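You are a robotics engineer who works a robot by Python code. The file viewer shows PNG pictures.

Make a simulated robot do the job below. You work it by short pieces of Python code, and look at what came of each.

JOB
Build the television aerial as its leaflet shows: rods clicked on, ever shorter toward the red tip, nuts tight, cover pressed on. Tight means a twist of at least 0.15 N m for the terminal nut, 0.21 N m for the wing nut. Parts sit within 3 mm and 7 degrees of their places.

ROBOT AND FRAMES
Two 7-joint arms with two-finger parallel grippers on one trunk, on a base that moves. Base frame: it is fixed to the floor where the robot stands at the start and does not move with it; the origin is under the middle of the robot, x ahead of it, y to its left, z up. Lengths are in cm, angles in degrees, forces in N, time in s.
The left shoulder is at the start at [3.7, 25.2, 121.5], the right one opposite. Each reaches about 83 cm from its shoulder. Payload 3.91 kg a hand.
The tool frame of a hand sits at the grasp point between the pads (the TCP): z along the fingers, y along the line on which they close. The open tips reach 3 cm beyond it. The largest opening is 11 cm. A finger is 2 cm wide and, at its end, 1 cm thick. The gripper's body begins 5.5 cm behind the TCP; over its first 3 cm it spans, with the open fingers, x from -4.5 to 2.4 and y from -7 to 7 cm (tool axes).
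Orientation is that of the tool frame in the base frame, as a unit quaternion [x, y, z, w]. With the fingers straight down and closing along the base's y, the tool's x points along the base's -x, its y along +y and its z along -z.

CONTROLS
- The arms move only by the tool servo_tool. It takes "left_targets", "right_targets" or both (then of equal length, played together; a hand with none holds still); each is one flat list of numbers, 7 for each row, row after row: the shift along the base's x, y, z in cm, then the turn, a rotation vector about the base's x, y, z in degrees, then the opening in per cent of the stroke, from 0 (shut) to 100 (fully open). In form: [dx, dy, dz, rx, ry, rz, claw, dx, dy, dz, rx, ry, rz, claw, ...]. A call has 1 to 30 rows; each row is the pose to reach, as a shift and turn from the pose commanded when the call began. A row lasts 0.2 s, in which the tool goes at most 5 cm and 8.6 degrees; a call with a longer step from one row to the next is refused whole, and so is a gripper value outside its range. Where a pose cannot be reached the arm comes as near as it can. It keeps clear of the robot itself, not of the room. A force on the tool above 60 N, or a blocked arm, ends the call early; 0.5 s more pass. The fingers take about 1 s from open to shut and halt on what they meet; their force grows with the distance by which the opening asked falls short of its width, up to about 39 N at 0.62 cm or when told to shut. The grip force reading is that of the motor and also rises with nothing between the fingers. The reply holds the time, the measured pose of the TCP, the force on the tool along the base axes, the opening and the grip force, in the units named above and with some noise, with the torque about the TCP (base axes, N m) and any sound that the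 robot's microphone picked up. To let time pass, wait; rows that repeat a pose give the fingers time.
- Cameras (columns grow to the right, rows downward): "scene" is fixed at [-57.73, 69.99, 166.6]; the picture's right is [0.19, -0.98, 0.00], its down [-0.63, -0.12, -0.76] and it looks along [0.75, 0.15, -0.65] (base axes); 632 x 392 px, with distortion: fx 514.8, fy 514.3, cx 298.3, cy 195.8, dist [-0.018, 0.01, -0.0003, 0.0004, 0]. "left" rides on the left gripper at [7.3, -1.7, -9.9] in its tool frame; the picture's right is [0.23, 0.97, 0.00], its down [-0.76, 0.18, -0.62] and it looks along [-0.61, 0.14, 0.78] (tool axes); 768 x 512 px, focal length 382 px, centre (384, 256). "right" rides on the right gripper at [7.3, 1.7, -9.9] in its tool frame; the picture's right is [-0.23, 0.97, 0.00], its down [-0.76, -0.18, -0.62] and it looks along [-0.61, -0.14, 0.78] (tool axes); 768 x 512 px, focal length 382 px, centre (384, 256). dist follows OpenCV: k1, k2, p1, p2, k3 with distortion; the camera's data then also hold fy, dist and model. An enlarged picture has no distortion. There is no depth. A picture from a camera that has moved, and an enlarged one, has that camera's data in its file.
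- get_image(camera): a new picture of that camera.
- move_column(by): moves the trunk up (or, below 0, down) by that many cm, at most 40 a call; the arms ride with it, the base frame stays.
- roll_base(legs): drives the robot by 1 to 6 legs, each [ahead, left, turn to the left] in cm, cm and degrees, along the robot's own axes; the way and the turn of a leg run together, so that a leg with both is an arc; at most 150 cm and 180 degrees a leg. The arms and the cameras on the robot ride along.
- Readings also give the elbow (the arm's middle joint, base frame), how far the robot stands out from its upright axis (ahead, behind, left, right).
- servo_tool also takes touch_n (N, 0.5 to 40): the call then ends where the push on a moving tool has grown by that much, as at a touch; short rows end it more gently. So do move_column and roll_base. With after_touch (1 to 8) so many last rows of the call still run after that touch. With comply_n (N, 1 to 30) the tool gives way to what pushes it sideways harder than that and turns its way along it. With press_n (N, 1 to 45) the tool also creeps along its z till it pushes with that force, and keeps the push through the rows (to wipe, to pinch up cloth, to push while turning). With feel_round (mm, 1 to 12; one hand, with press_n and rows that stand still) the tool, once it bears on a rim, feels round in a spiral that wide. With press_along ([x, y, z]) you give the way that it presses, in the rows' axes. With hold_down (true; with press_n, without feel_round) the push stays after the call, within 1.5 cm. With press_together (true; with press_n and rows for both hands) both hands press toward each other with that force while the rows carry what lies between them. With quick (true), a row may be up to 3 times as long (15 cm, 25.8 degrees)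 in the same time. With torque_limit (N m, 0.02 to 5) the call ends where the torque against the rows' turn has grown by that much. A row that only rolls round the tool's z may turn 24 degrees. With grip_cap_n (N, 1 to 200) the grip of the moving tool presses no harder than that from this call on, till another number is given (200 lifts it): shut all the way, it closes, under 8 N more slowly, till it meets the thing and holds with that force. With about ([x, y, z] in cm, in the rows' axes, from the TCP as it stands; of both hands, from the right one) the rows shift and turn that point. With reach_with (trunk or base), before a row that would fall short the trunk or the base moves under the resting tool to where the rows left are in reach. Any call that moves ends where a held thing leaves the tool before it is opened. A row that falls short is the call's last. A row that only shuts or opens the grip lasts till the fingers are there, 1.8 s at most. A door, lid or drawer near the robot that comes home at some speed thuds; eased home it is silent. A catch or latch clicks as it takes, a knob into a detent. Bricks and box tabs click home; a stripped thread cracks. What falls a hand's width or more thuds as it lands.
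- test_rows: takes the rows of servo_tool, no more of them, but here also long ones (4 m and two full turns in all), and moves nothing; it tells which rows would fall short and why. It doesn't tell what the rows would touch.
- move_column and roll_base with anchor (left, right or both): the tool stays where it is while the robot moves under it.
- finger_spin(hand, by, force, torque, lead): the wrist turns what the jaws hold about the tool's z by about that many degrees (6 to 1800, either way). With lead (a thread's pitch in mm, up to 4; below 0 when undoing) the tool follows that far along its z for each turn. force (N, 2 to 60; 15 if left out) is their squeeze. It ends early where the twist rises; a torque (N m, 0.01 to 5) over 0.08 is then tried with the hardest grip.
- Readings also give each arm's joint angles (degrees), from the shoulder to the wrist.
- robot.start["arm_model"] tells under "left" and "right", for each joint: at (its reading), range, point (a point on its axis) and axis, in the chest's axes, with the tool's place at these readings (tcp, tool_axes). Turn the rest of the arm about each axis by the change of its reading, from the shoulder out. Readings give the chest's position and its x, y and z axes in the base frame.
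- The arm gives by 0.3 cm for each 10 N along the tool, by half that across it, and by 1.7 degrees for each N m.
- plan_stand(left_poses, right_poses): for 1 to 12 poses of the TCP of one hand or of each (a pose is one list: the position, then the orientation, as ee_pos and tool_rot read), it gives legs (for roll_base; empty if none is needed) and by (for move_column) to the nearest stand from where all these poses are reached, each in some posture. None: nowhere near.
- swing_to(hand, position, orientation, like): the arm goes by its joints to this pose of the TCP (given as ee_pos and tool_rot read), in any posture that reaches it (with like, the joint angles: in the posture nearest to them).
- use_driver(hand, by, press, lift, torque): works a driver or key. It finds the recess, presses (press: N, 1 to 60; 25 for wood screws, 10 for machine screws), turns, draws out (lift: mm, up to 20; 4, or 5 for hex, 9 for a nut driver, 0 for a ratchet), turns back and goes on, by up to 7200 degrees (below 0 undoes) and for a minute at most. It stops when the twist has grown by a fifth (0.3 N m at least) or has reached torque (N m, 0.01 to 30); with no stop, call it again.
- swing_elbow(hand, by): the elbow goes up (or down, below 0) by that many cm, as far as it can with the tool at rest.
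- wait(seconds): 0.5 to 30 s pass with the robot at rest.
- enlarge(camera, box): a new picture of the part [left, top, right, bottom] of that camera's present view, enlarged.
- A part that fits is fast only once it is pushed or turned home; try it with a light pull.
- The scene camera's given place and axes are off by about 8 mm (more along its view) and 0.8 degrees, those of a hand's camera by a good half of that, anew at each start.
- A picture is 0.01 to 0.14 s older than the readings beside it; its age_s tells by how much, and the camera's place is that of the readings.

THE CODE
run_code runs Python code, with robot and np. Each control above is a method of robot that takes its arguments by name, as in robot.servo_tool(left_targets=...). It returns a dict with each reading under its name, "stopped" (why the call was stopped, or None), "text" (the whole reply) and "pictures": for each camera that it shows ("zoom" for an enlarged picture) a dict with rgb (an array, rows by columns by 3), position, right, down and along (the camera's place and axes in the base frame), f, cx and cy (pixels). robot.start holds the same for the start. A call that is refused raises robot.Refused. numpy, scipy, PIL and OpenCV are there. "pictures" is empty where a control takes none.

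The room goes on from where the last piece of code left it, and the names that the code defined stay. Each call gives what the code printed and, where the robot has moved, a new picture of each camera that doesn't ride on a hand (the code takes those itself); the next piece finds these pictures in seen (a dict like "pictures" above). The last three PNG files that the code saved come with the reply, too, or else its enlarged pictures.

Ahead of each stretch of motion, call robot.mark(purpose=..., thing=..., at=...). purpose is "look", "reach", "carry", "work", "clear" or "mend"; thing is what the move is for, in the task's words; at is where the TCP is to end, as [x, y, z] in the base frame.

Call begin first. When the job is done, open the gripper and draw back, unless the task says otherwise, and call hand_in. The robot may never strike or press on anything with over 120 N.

Request:
begin()

```text
The code runs in /workdir/runs/start0.
time_s: 0.0
left_ee_pos: [36.35, 45.68, 109.94]
left_tool_rot: [0.0, 1.0, -0.001, 0.0]
left_ft_force: [-0.2, -0.2, 0.6]
left_moment: [0.01, -0.04, 0.02]
left_width: 11.01
left_grip_force: 0.0
left_joint angles: [4.6, 100.3, 19.2, 115.5, 101.8, -91.3, 28.5]
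left_elbow: [8.12, 57.76, 127.75]
right_ee_pos: [36.56, 1.43, 115.37]
right_tool_rot: [0.001, 1.0, -0.001, 0.001]
right_ft_force: [-0.5, -0.2, -0.8]
right_moment: [0.02, -0.01, 0.03]
right_width: 11.01
right_grip_force: 0.0
right_joint angles: [164.2, -0.4, -127.9, 104.0, -30.3, 57.8, -115.4]
right_elbow: [23.22, -22.5, 148.36]
trunk travel left (down, up): [-47.0, 4.5]
robot x, y, heading: [-0.02, -0.04, -0.0]
stands out: [41.6, 28.0, 65.0, 31.9]
chest position: [1.86, -0.02, 121.98]
chest axes: [[0.9551, 0.0, -0.2964], [0.0, 1.0, 0.0], [0.2964, 0.0, 0.9551]]
at 0 s; pictures: scene
```

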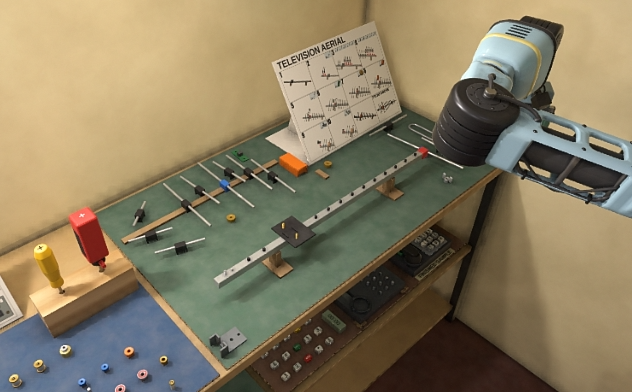

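```python
from PIL import Image
def sv(p,name):
    Image.fromarray(np.asarray(p['rgb']).astype(np.uint8)).save(name)
print(robot.start.keys())
print({k:v for k,v in robot.start['pictures']['scene'].items() if k!='rgb'})
r=robot.enlarge(camera='scene',box=[265,15,415,170]); sv(r['pictures']['zoom'],'a.png'); print({k:v for k,v in r['pictures']['zoom'].items() if k!='rgb'}, r['pictures']['zoom']['rgb'].shape)
r=robot.enlarge(camera='scene',box=[110,135,330,275]); sv(r['pictures']['zoom'],'b.png')
r=robot.enlarge(camera='scene',box=[300,100,500,230]); sv(r['pictures']['zoom'],'c.png')
```

```text
dict_keys(['stopped', 'text', 'time_s', 'left_ee_pos', 'left_tool_rot', 'left_ft_force', 'left_moment', 'left_width', 'left_grip_force', 'left_joint angles', 'left_elbow', 'right_ee_pos', 'right_tool_rot', 'right_ft_force', 'right_moment', 'right_width', 'right_grip_force', 'right_joint angles', 'right_elbow', 'trunk travel left (down, up)', 'robot x, y, heading', 'stands out', 'chest position', 'chest axes', 'pictures', 'arm_model'])
{'position': array([-57.73,  69.99, 166.6 ]), 'right': array([ 0.1936, -0.9811,  0.    ]), 'down': array([-0.6334, -0.125 , -0.7636]), 'along': array([ 0.7492,  0.1479, -0.6457]), 'f': 514.8, 'cx': 298.3, 'cy': 195.8, 'fy': 514.3, 'dist': array([-0.018 ,  0.01  , -0.0003,  0.0004,  0.    ]), 'model': 'radial', 'age_s': 0.047}
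{'position': array([-57.73,  69.99, 166.6 ]), 'right': array([ 0.1936, -0.9811,  0.    ]), 'down': array([-0.6334, -0.125 , -0.7636]), 'along': array([ 0.7492,  0.1479, -0.6457]), 'f': 1288.3, 'cx': 211.4, 'cy': 453.9, 'age_s': 0.047} (389, 632, 3)
at 0 s; pictures: a.png, b.png, c.png
```

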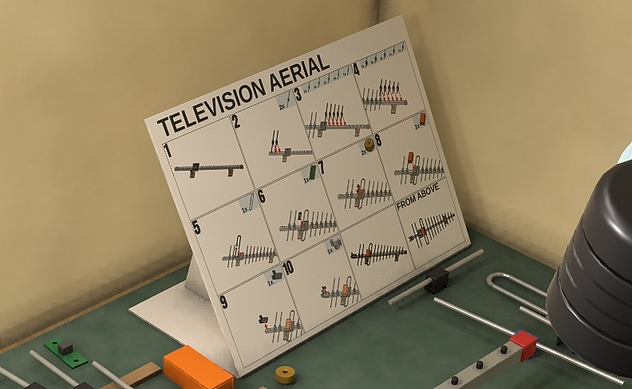

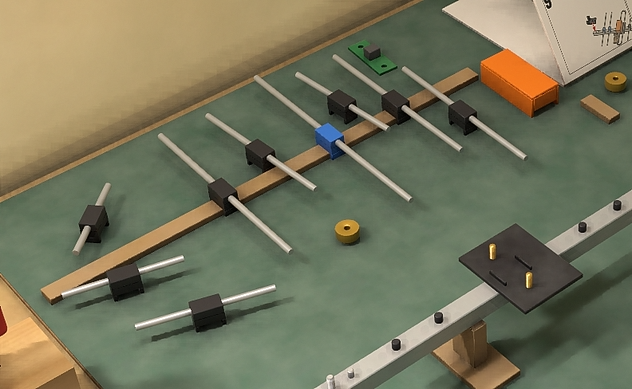

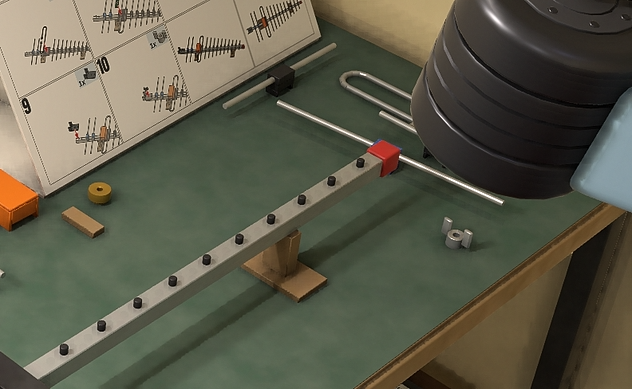

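```python
r=robot.enlarge(camera='scene',box=[275,35,385,105]); sv(r['pictures']['zoom'],'a.png')
r=robot.get_image(camera='left'); sv(r['pictures']['left'],'b.png'); print({k:v for k,v in r['pictures']['left'].items() if k!='rgb'})
r=robot.get_image(camera='right'); sv(r['pictures']['right'],'c.png'); print({k:v for k,v in r['pictures']['right'].items() if k!='rgb'})
print(robot.start['arm_model'])
```

```text
{'position': array([ 28.94,  43.99, 119.76]), 'right': array([-0.2278,  0.9737, -0.0011]), 'down': array([0.7616, 0.1788, 0.6229]), 'along': array([ 0.6067,  0.1411, -0.7823]), 'f': 381.6, 'cx': 384.0, 'cy': 256.0, 'age_s': 0.052}
{'position': array([ 29.27,   3.18, 125.16]), 'right': array([ 2.273e-01,  9.738e-01, -4.000e-04]), 'down': array([ 0.7616, -0.1775,  0.6233]), 'along': array([ 0.6069, -0.142 , -0.782 ]), 'f': 381.6, 'cx': 384.0, 'cy': 256.0, 'age_s': 0.036}
{'left': {'at': [4.56, 100.3, 19.22, 115.54, 101.84, -91.26, 28.5], 'range': [[-66.0, 170.0], [-23.0, 147.0], [-147.0, 147.0], [2.0, 144.0], [-164.0, 164.0], [-115.0, 115.0], [-172.0, 172.0]], 'point': [[2.0, 18.2, 0.0], [2.0, 25.2, 0.0], [1.86, 35.02, 1.78], [4.27, 57.77, 7.13], [13.6, 55.66, 10.9], [30.98, 45.69, 16.79], [32.62, 45.68, 11.54]], 'axis': [[0.0, -1.0, 0.0], [0.9968, 0.0, 0.0795], [0.0142, -0.9839, -0.1783], [0.402, 0.1689, -0.8999], [-0.8322, 0.4774, -0.2822], [-0.4563, -0.8786, -0.1407], [-0.2967, 0.0011, 0.955]], 'slides': [False, False, False, False, False, False, False], 'tcp': [36.62, 45.67, -1.35], 'tool_axes': [[-0.955, 0.0004, -0.2967], [0.0007, 1.0, -0.001], [0.2967, -0.0011, -0.955]]}, 'right': {'at': [164.23, -0.36, -127.87, 104.0, -30.34, 57.83, -115.43], 'range': [[-66.0, 170.0], [-23.0, 147.0], [-147.0, 147.0], [2.0, 144.0], [-164.0, 164.0], [-115.0, 115.0], [-172.0, 172.0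]], 'point': [[2.0, -18.2, 0.0], [2.0, -25.2, 0.0], [4.71, -25.14, 9.61], [12.81, -22.62, 31.51], [19.01, -14.52, 30.26], [29.58, 1.45, 21.92], [31.22, 1.45, 16.67]], 'axis': [[0.0, -1.0, 0.0], [0.9624, 0.0, -0.2718], [0.2718, 0.0063, 0.9623], [-0.7608, 0.6138, 0.2109], [0.5061, 0.7645, -0.3993], [-0.8618, 0.4302, -0.2688], [0.2979, 0.0005, -0.9546]], 'slides': [False, False, False, False, False, False, False], 'tcp': [35.24, 1.46, 3.78], 'tool_axes': [[-0.9546, 0.0009, -0.2979], [0.0008, 1.0, 0.0008], [0.2979, 0.0005, -0.9546]]}}
at 0 s; pictures: a.png, b.png, c.png
```

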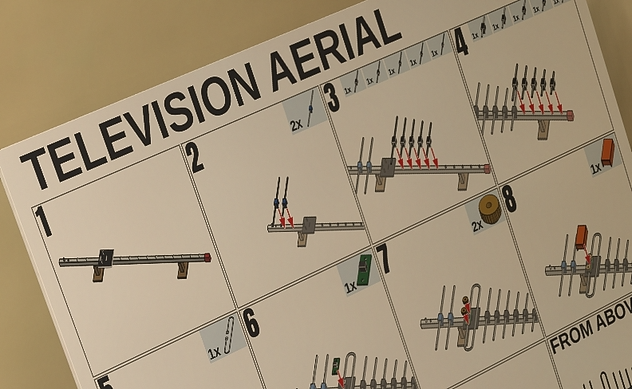

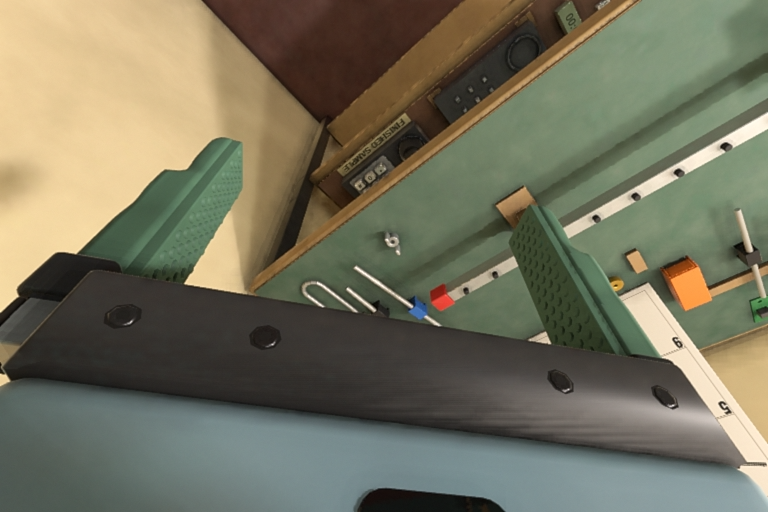

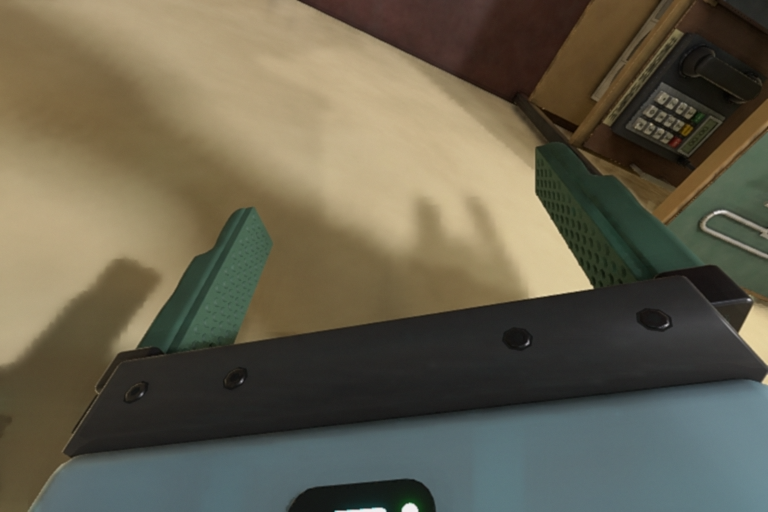

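```python
def zoom(cam,box,name=None,scale=1):
    r=robot.enlarge(camera=cam,box=list(box)); p=r['pictures']['zoom']
    if name:
        im=Image.fromarray(np.asarray(p['rgb']).astype(np.uint8))
        if scale!=1: im=im.resize((int(im.width*scale),int(im.height*scale)),Image.LANCZOS)
        im.save(name)
    return p
zoom('scene',[300,45,370,92],'a.png',2)
zoom('scene',[335,25,405,72],'b.png',2)
zoom('scene',[285,85,355,132],'c.png',2)
```

```text
at 0 s; pictures: a.png, b.png, c.png
```

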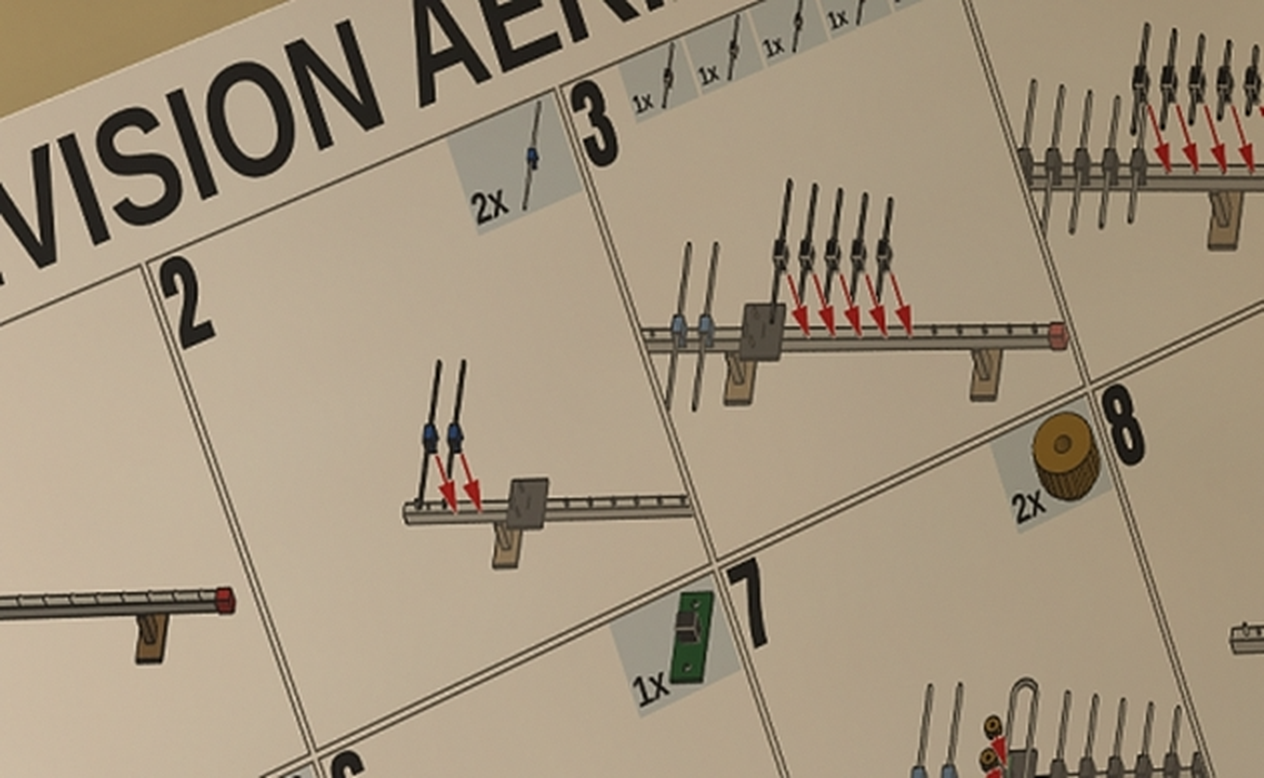

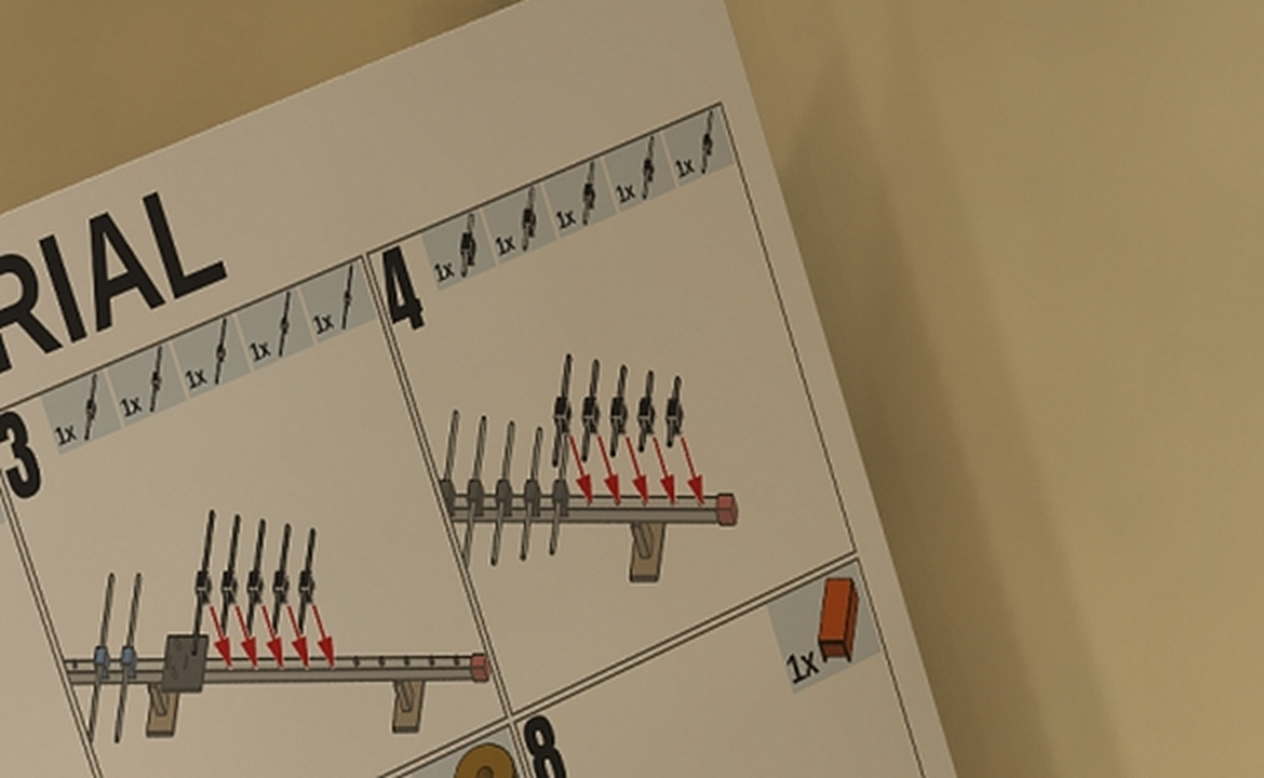

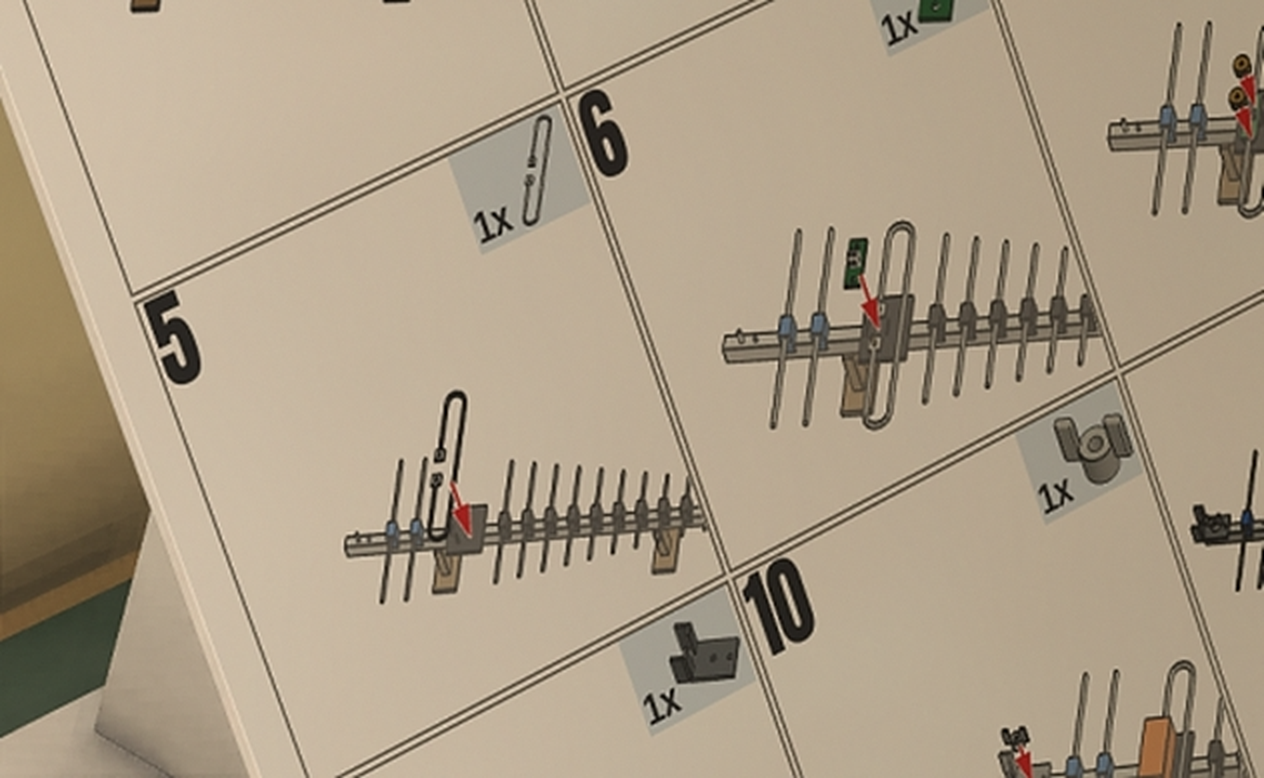

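```python
zoom('scene',[335,60,405,107],'a.png',2)
zoom('scene',[295,110,365,157],'b.png',2)
zoom('scene',[340,85,410,132],'c.png',2)
```

```text
at 0 s; pictures: a.png, b.png, c.png
```

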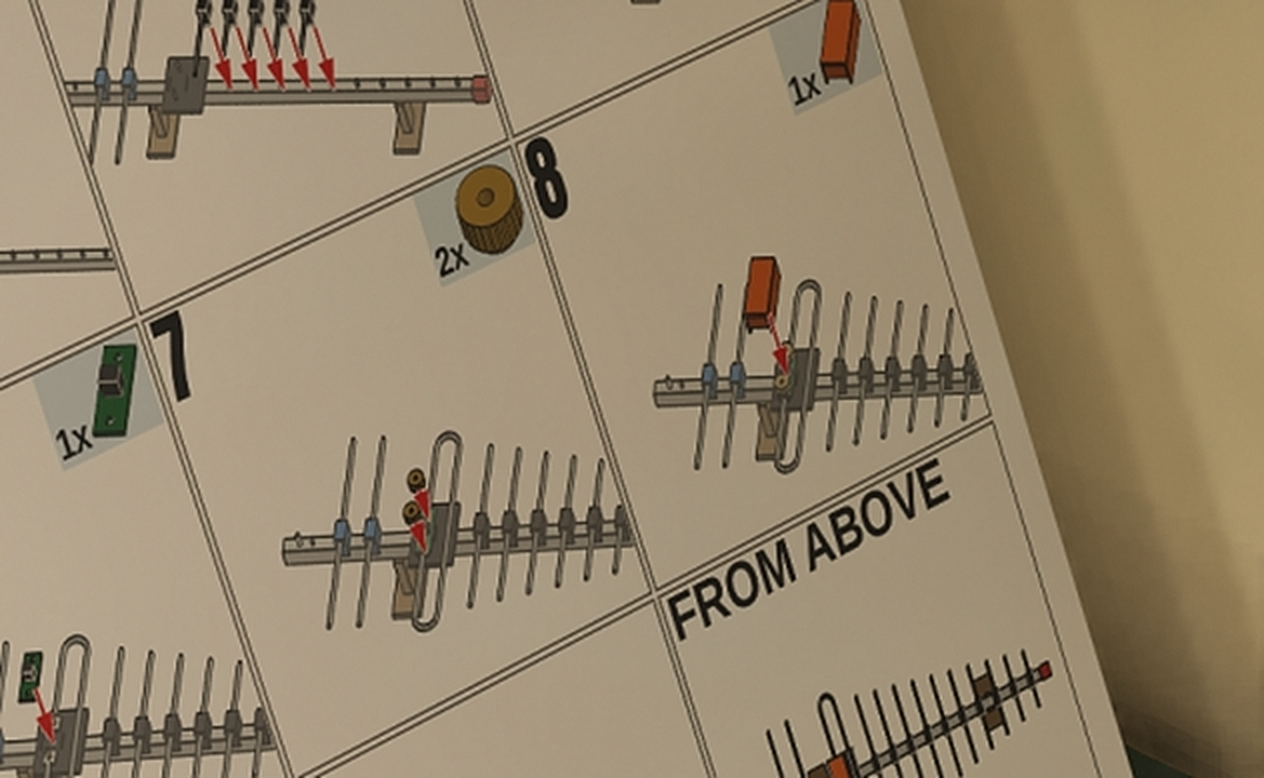

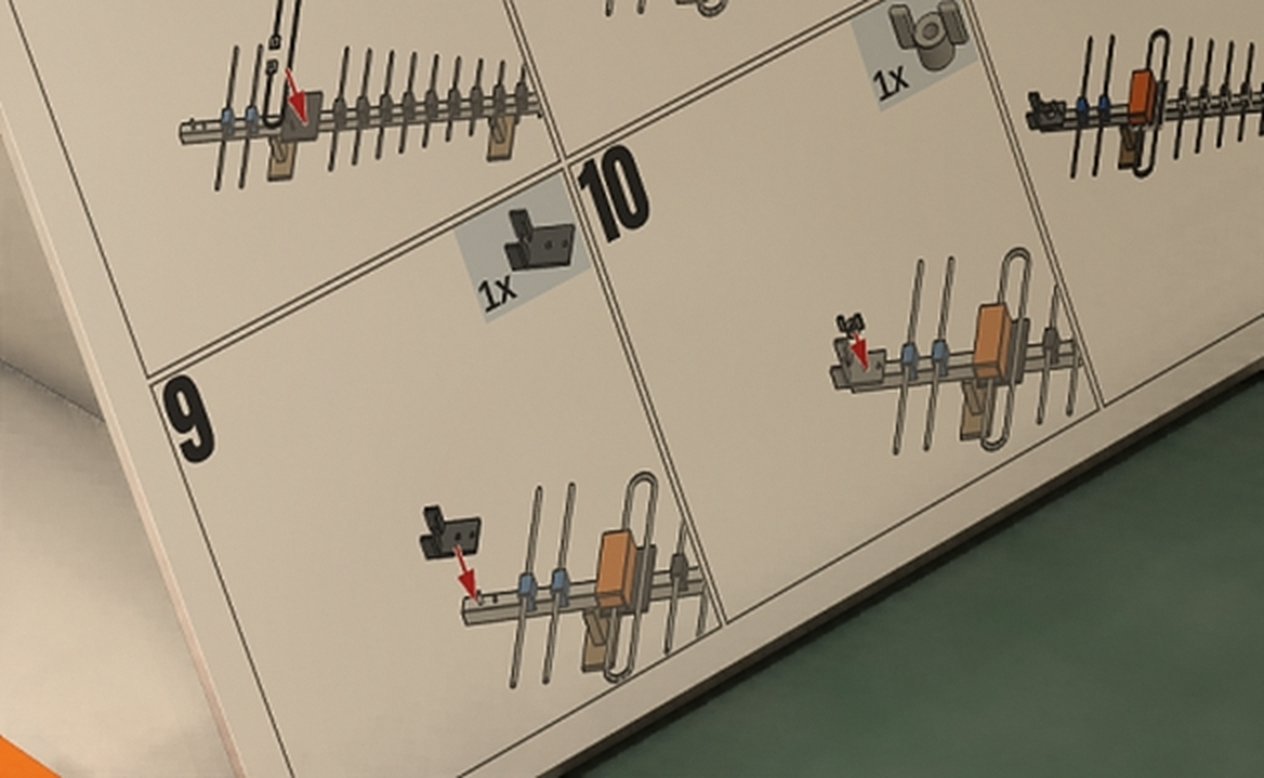

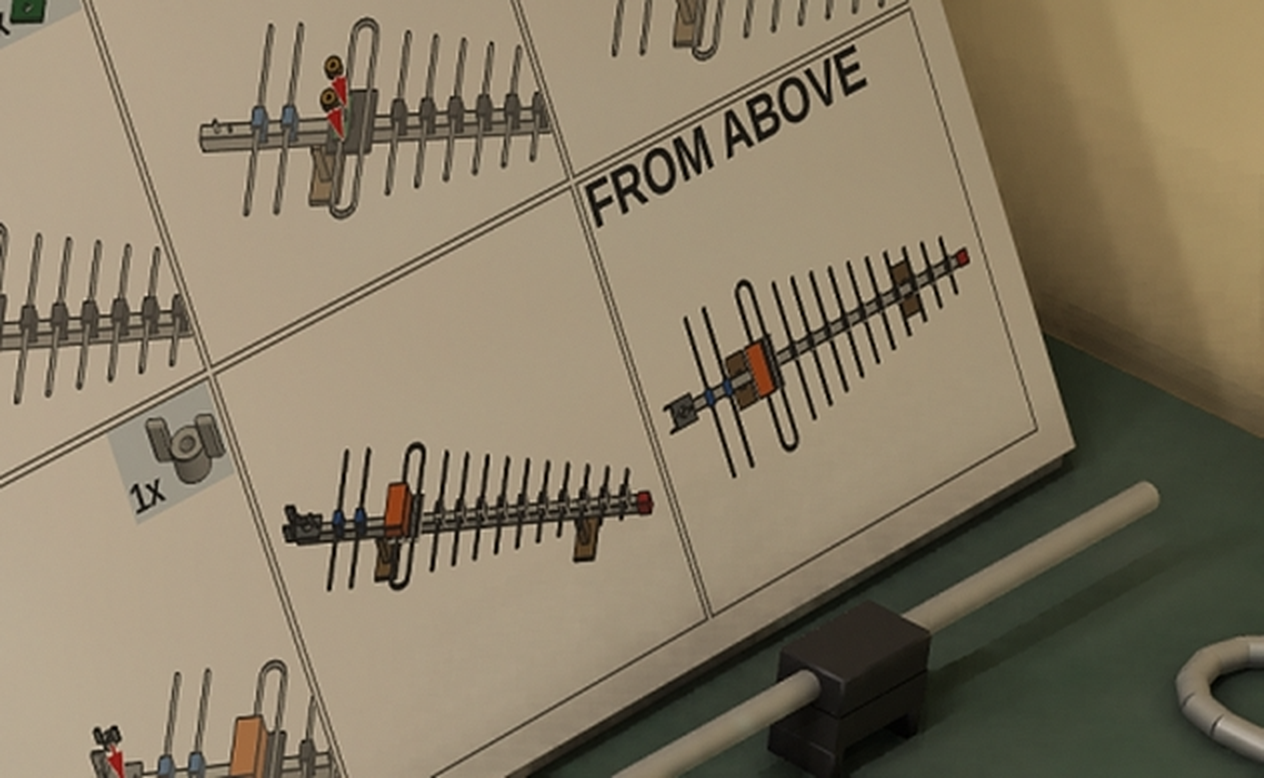

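```python
zoom('scene',[205,205,325,295],'a.png',2)
zoom('scene',[195,315,265,365],'b.png',2)
zoom('scene',[115,195,215,265],'c.png',2)
```

```text
at 0 s; pictures: a.png, b.png, c.png
```

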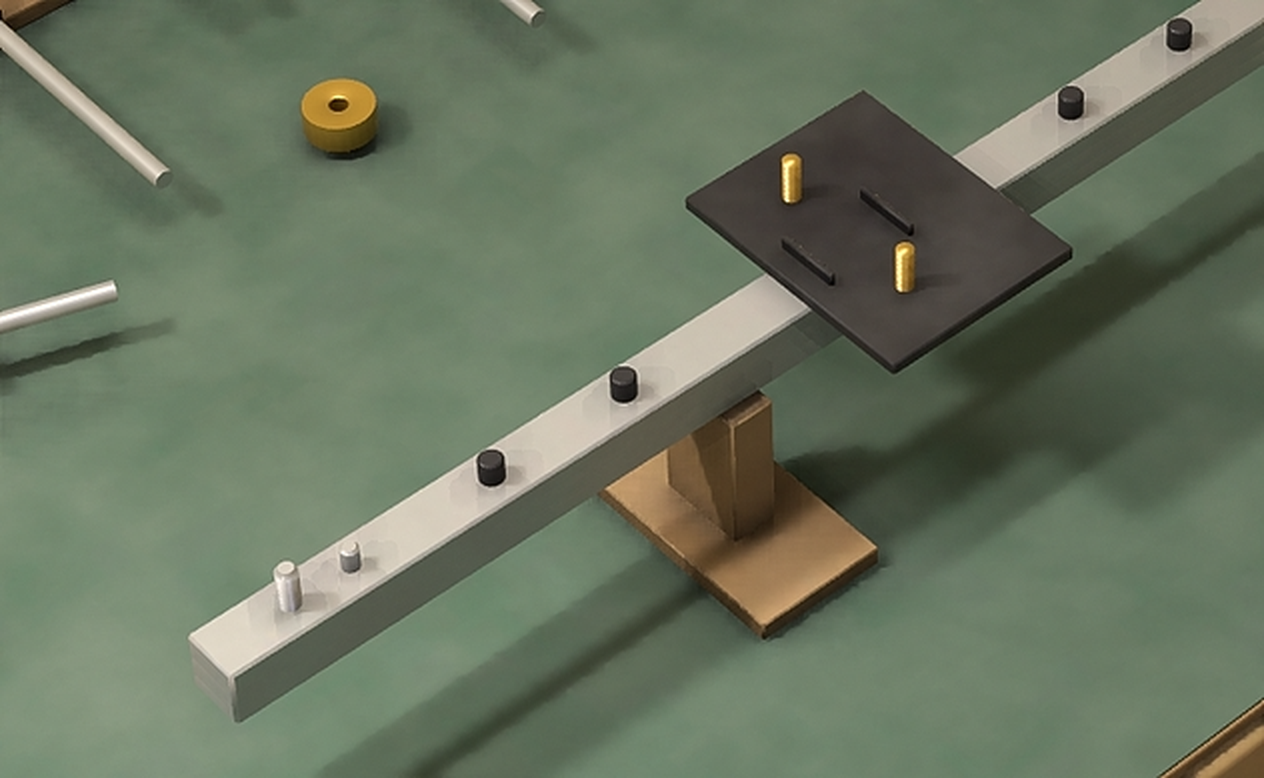

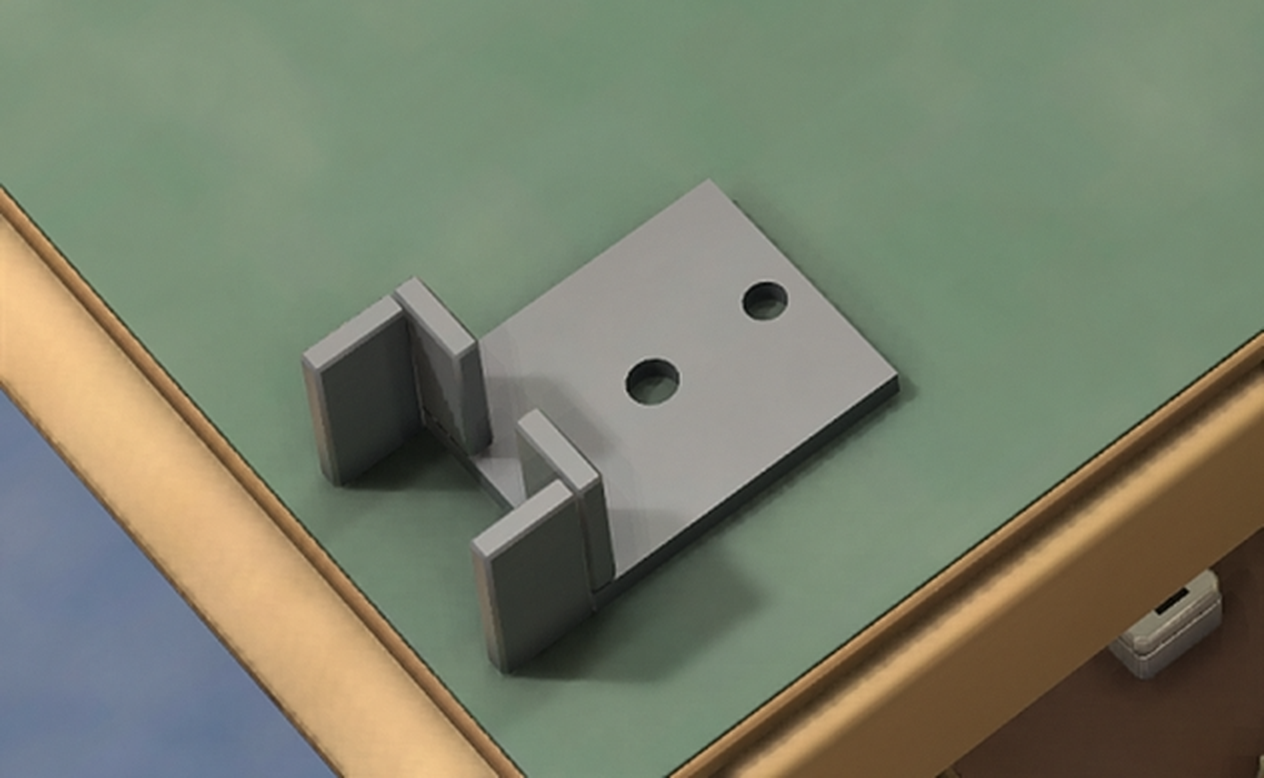

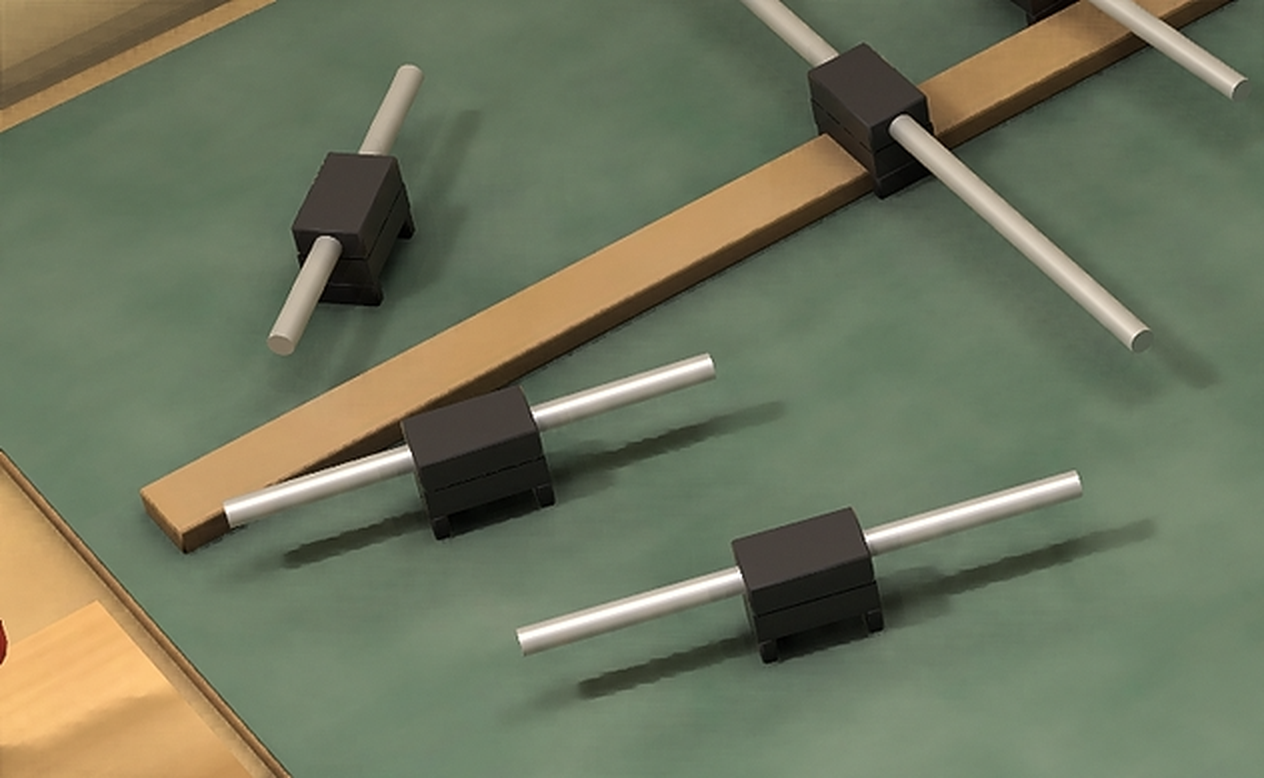

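```python
zoom('scene',[160,145,300,235],'a.png',2)
zoom('scene',[365,105,475,195],'b.png',2)
zoom('left',[280,210,480,340],'c.png',1.5)
```

```text
at 0 s; pictures: a.png, b.png, c.png
```

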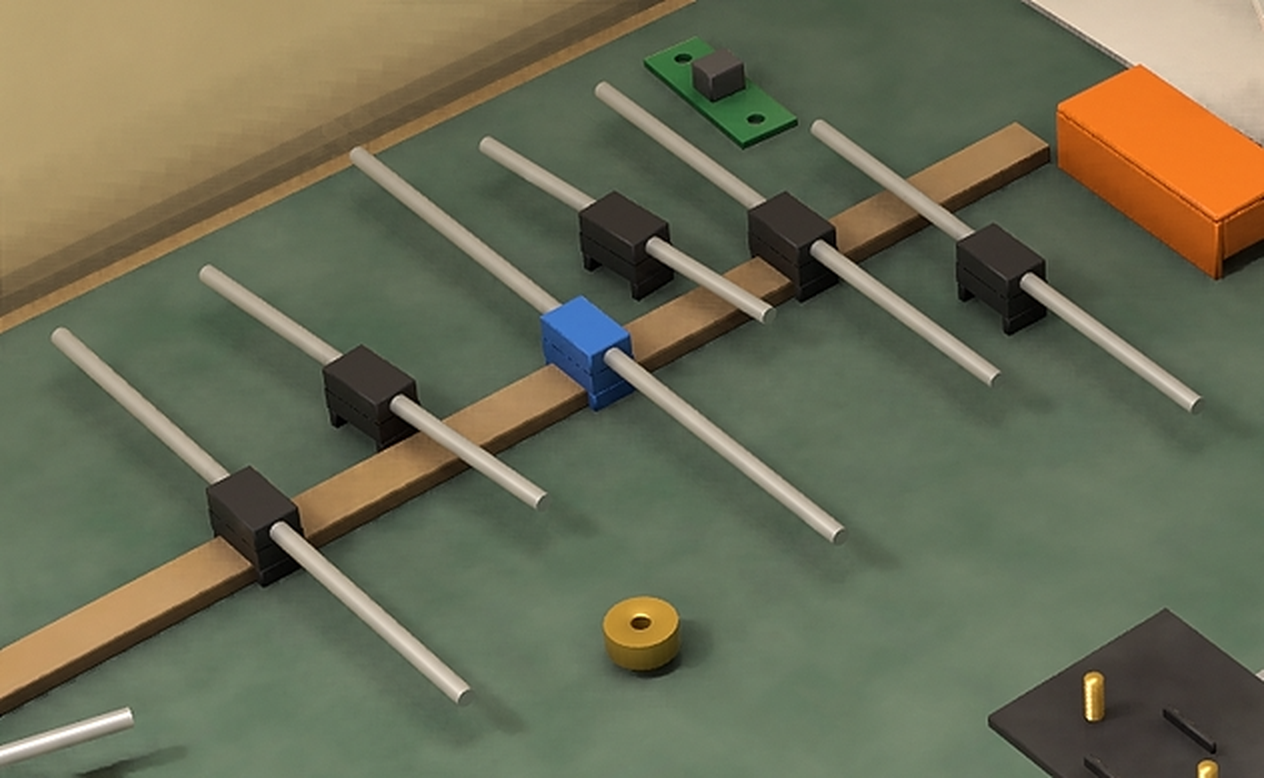

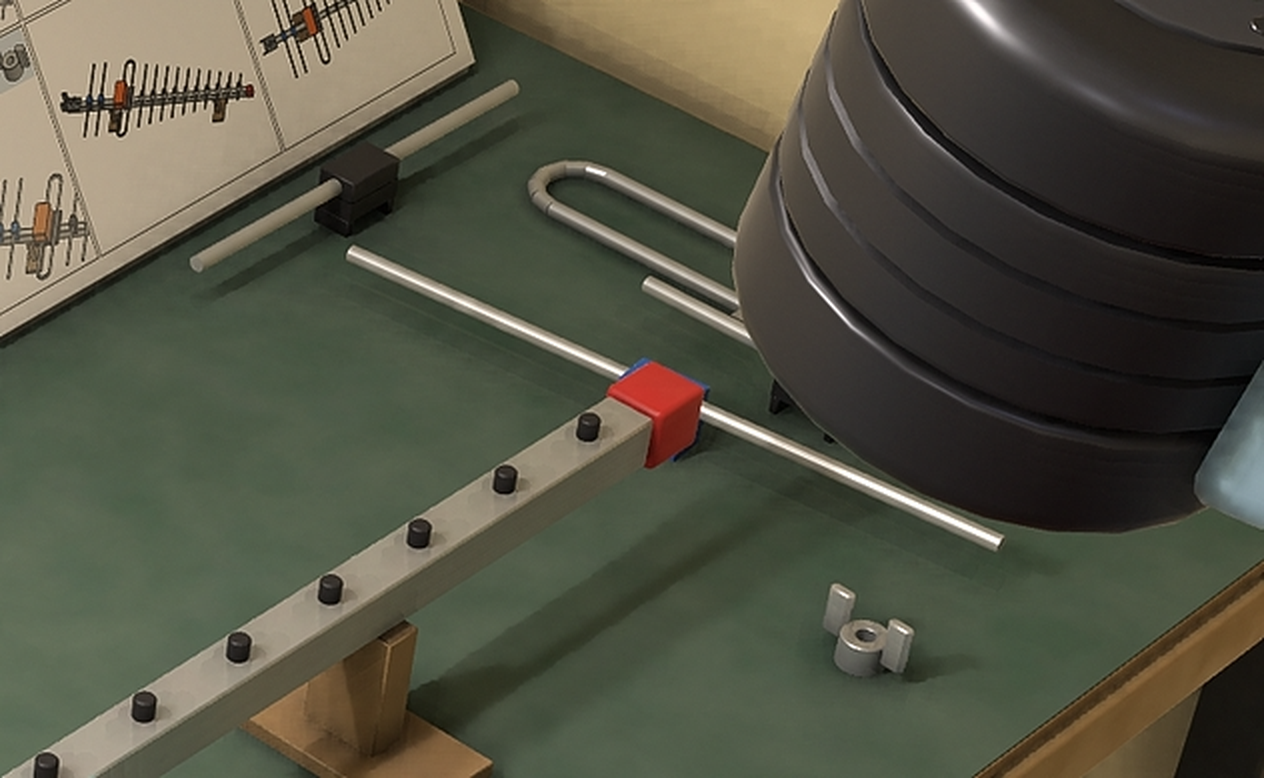

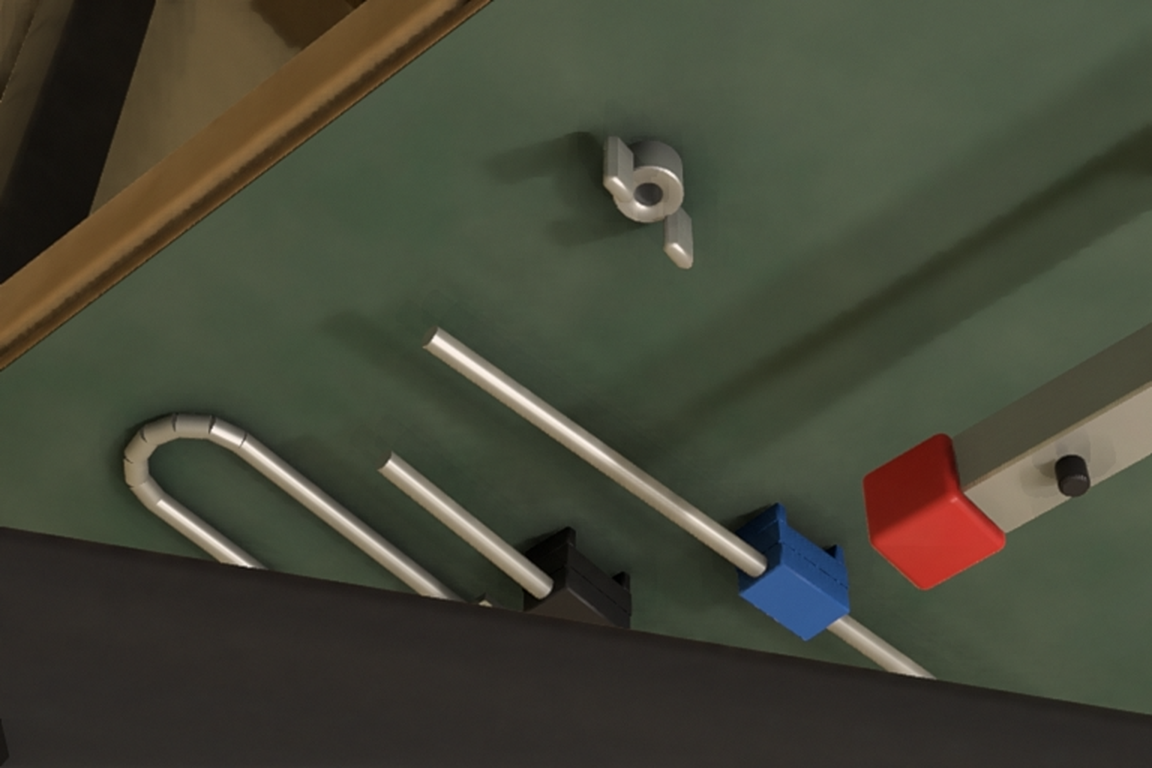

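```python
import cv2
from scipy.spatial.transform import Rotation as Rot
from scipy.optimize import least_squares
def ray(p,u,v):
    if 'dist' in p and p.get('dist') is not None:
        K=np.array([[p['f'],0,p['cx']],[0,p.get('fy',p['f']),p['cy']],[0,0,1]])
        x,y=cv2.undistortPoints(np.array([[[u,v]]],float),K,np.array(p['dist']))[0,0]
    else:
        x=(u-p['cx'])/p['f']; y=(v-p['cy'])/p['f']
    d=np.array(p['along'])+x*np.array(p['right'])+y*np.array(p['down'])
    return np.array(p['position'],float),d/np.linalg.norm(d)
def onz(p,u,v,z):
    o,d=ray(p,u,v); return o+d*(z-o[2])/d[2]
def proj(p,X):
    d=np.array(X,float)-p['position']; z=d@p['along']
    return np.stack([p['cx']+p['f']*(d@p['right'])/z, p['cy']+p['f']*(d@p['down'])/z],-1)
def tri(rays):
    A=np.zeros((3,3));b=np.zeros(3)
    for o,d in rays:
        M=np.eye(3)-np.outer(d,d);A+=M;b+=M@o
    X=np.linalg.solve(A,b)
    return X,[float(np.linalg.norm(np.cross(X-o,d))) for o,d in rays]
np.set_printoptions(precision=2,suppress=True,linewidth=160)
S1=zoom('scene',[365,105,475,195]); L1=zoom('left',[280,210,480,340])
pairs={'wing':((866,635),(648,194)),'pin10':((589,420),(1074,482)),'rodend':((1000,543),(430,339))}
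for k,(a,b) in pairs.items():
    print(k,tri([ray(S1,a[0]/2,a[1]/2),ray(L1,b[0]/1.5,b[1]/1.5)]))
L2=zoom('left',[560,100,768,340],'a.png',1.5)
S2=zoom('scene',[265,140,405,230],'b.png',2)
```

```text
wing (array([56.9 , 51.64, 80.6 ]), [0.06625175519318909, 0.06625175519317879])
pin10 (array([58.  , 61.03, 86.6 ]), [0.1947985999376795, 0.1947985999376658])
rodend (array([61.3 , 47.59, 81.56]), [0.033136097113607876, 0.03313609711361943])
at 0 s; pictures: a.png, b.png
```

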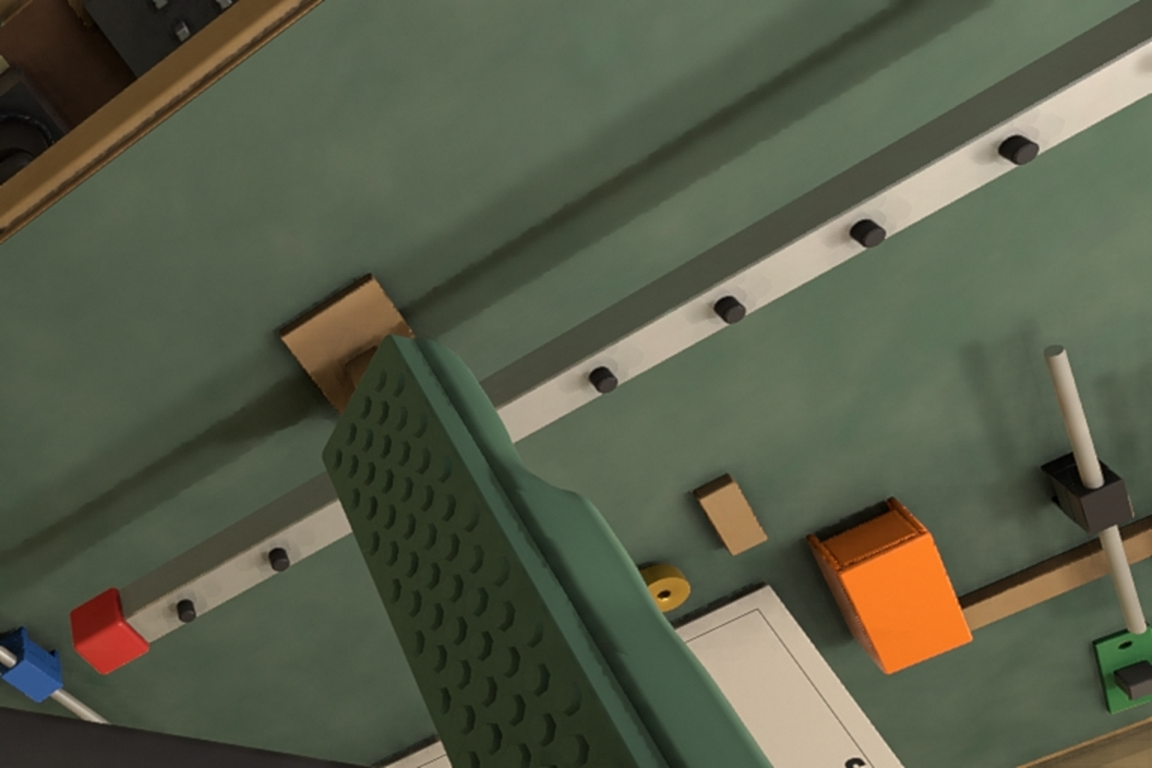

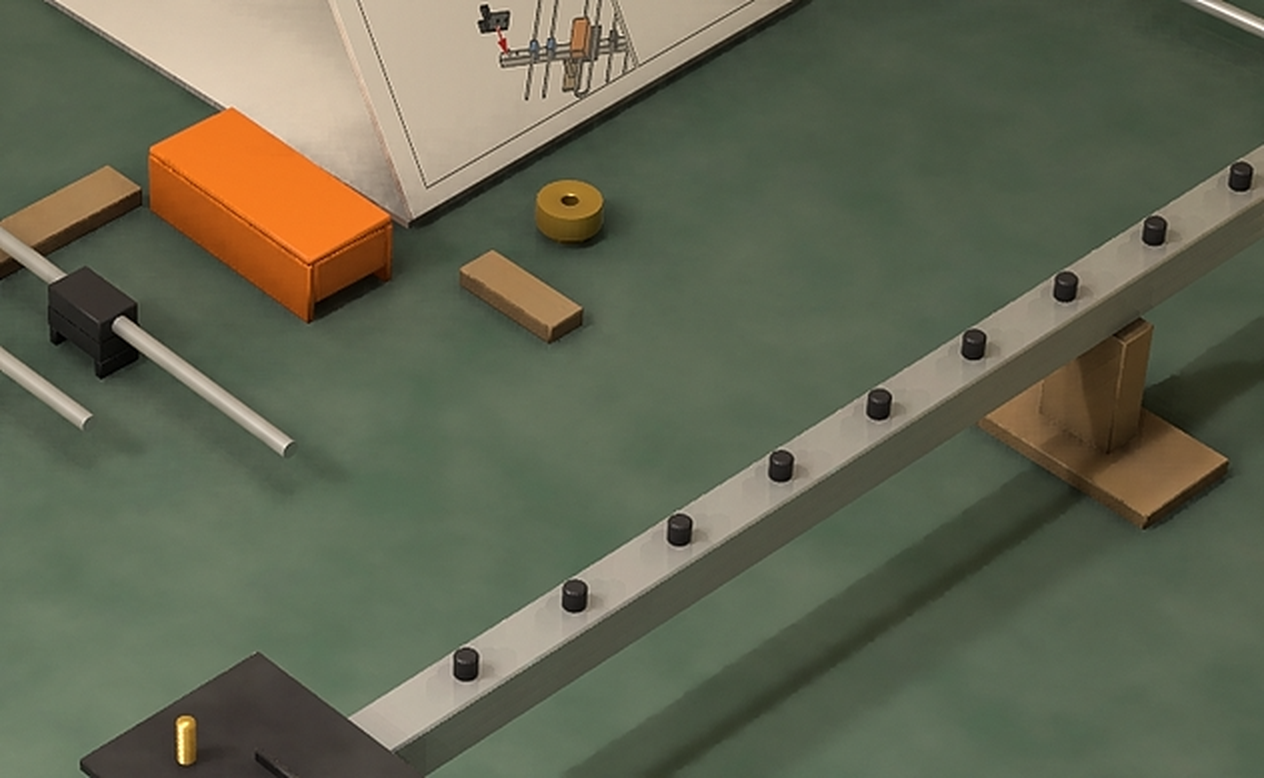

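```python
pairs={'nut2':((570,200),(665,594)),'stand':((1144,526),(372,276)),'blockA':((549,330),(697,494)),'cover':((309,264),(929,532)),'rodend':((290,450),(1054,353)),
'p3':((680,521),(1023,152)),'p4':((782,457),(871,236)),'p5':((880,396),(733,313)),'p6':((974,336),(605,383)),'p9':((1241,169),(280,563))}
for k,(a,b) in pairs.items():
    print(k,tri([ray(S2,a[0]/2,a[1]/2),ray(L2,b[0]/1.5,b[1]/1.5)]))
sc=robot.get_image(camera='scene')['pictures']['scene']
def plan_view(p,z,x0,x1,y0,y1,res=0.15):
    # x to the right, y upward
    xs=np.arange(x0,x1,res); ys=np.arange(y1,y0,-res)
    X,Y=np.meshgrid(xs,ys); P=np.stack([X,Y,np.full_like(X,z)],-1)
    uv=proj(p,P).astype(np.float32)
    im=cv2.remap(np.asarray(p['rgb']).astype(np.uint8),uv[...,0],uv[...,1],cv2.INTER_CUBIC)
    for x in np.arange(np.ceil(x0/10)*10,x1,10):
        c=int((x-x0)/res); cv2.line(im,(c,0),(c,8),(255,255,0)); cv2.putText(im,str(int(x)),(c,20),0,0.4,(255,255,0))
    for y in np.arange(np.ceil(y0/10)*10,y1,10):
        c=int((y1-y)/res); cv2.line(im,(0,c),(8,c),(255,255,0)); cv2.putText(im,str(int(y)),(10,c),0,0.4,(255,255,0))
    return im
Image.fromarray(plan_view(sc,79.3,-60,110,0,150,0.16)).save('a.png')
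```

```text
nut2 (array([57.43, 84.23, 80.42]), [0.23054074196404795, 0.2305407419640693])
stand (array([46.31, 65.1 , 79.31]), [0.07092983342410279, 0.07092983342412677])
blockA (array([53.37, 84.21, 78.26]), [0.1905048848804303, 0.19050488488044834])
cover (array([51.09, 91.59, 81.5 ]), [0.21705124860457897, 0.21705124860456332])
rodend (array([42.89, 90.55, 80.84]), [0.16763379062433453, 0.1676337906243095])
p3 (array([35.54, 78.01, 86.26]), [0.2259182754111804, 0.2259182754111696])
p4 (array([38.79, 75.56, 86.29]), [0.22187573246826647, 0.22187573246826447])
p5 (array([42.02, 73.13, 86.33]), [0.20159664774141836, 0.20159664774144323])
p6 (array([45.28, 70.72, 86.34]), [0.2182618290411667, 0.2182618290411602])
p9 (array([54.87, 63.46, 86.5 ]), [0.19653206175665677, 0.1965320617566549])
at 0 s; pictures: a.png
```

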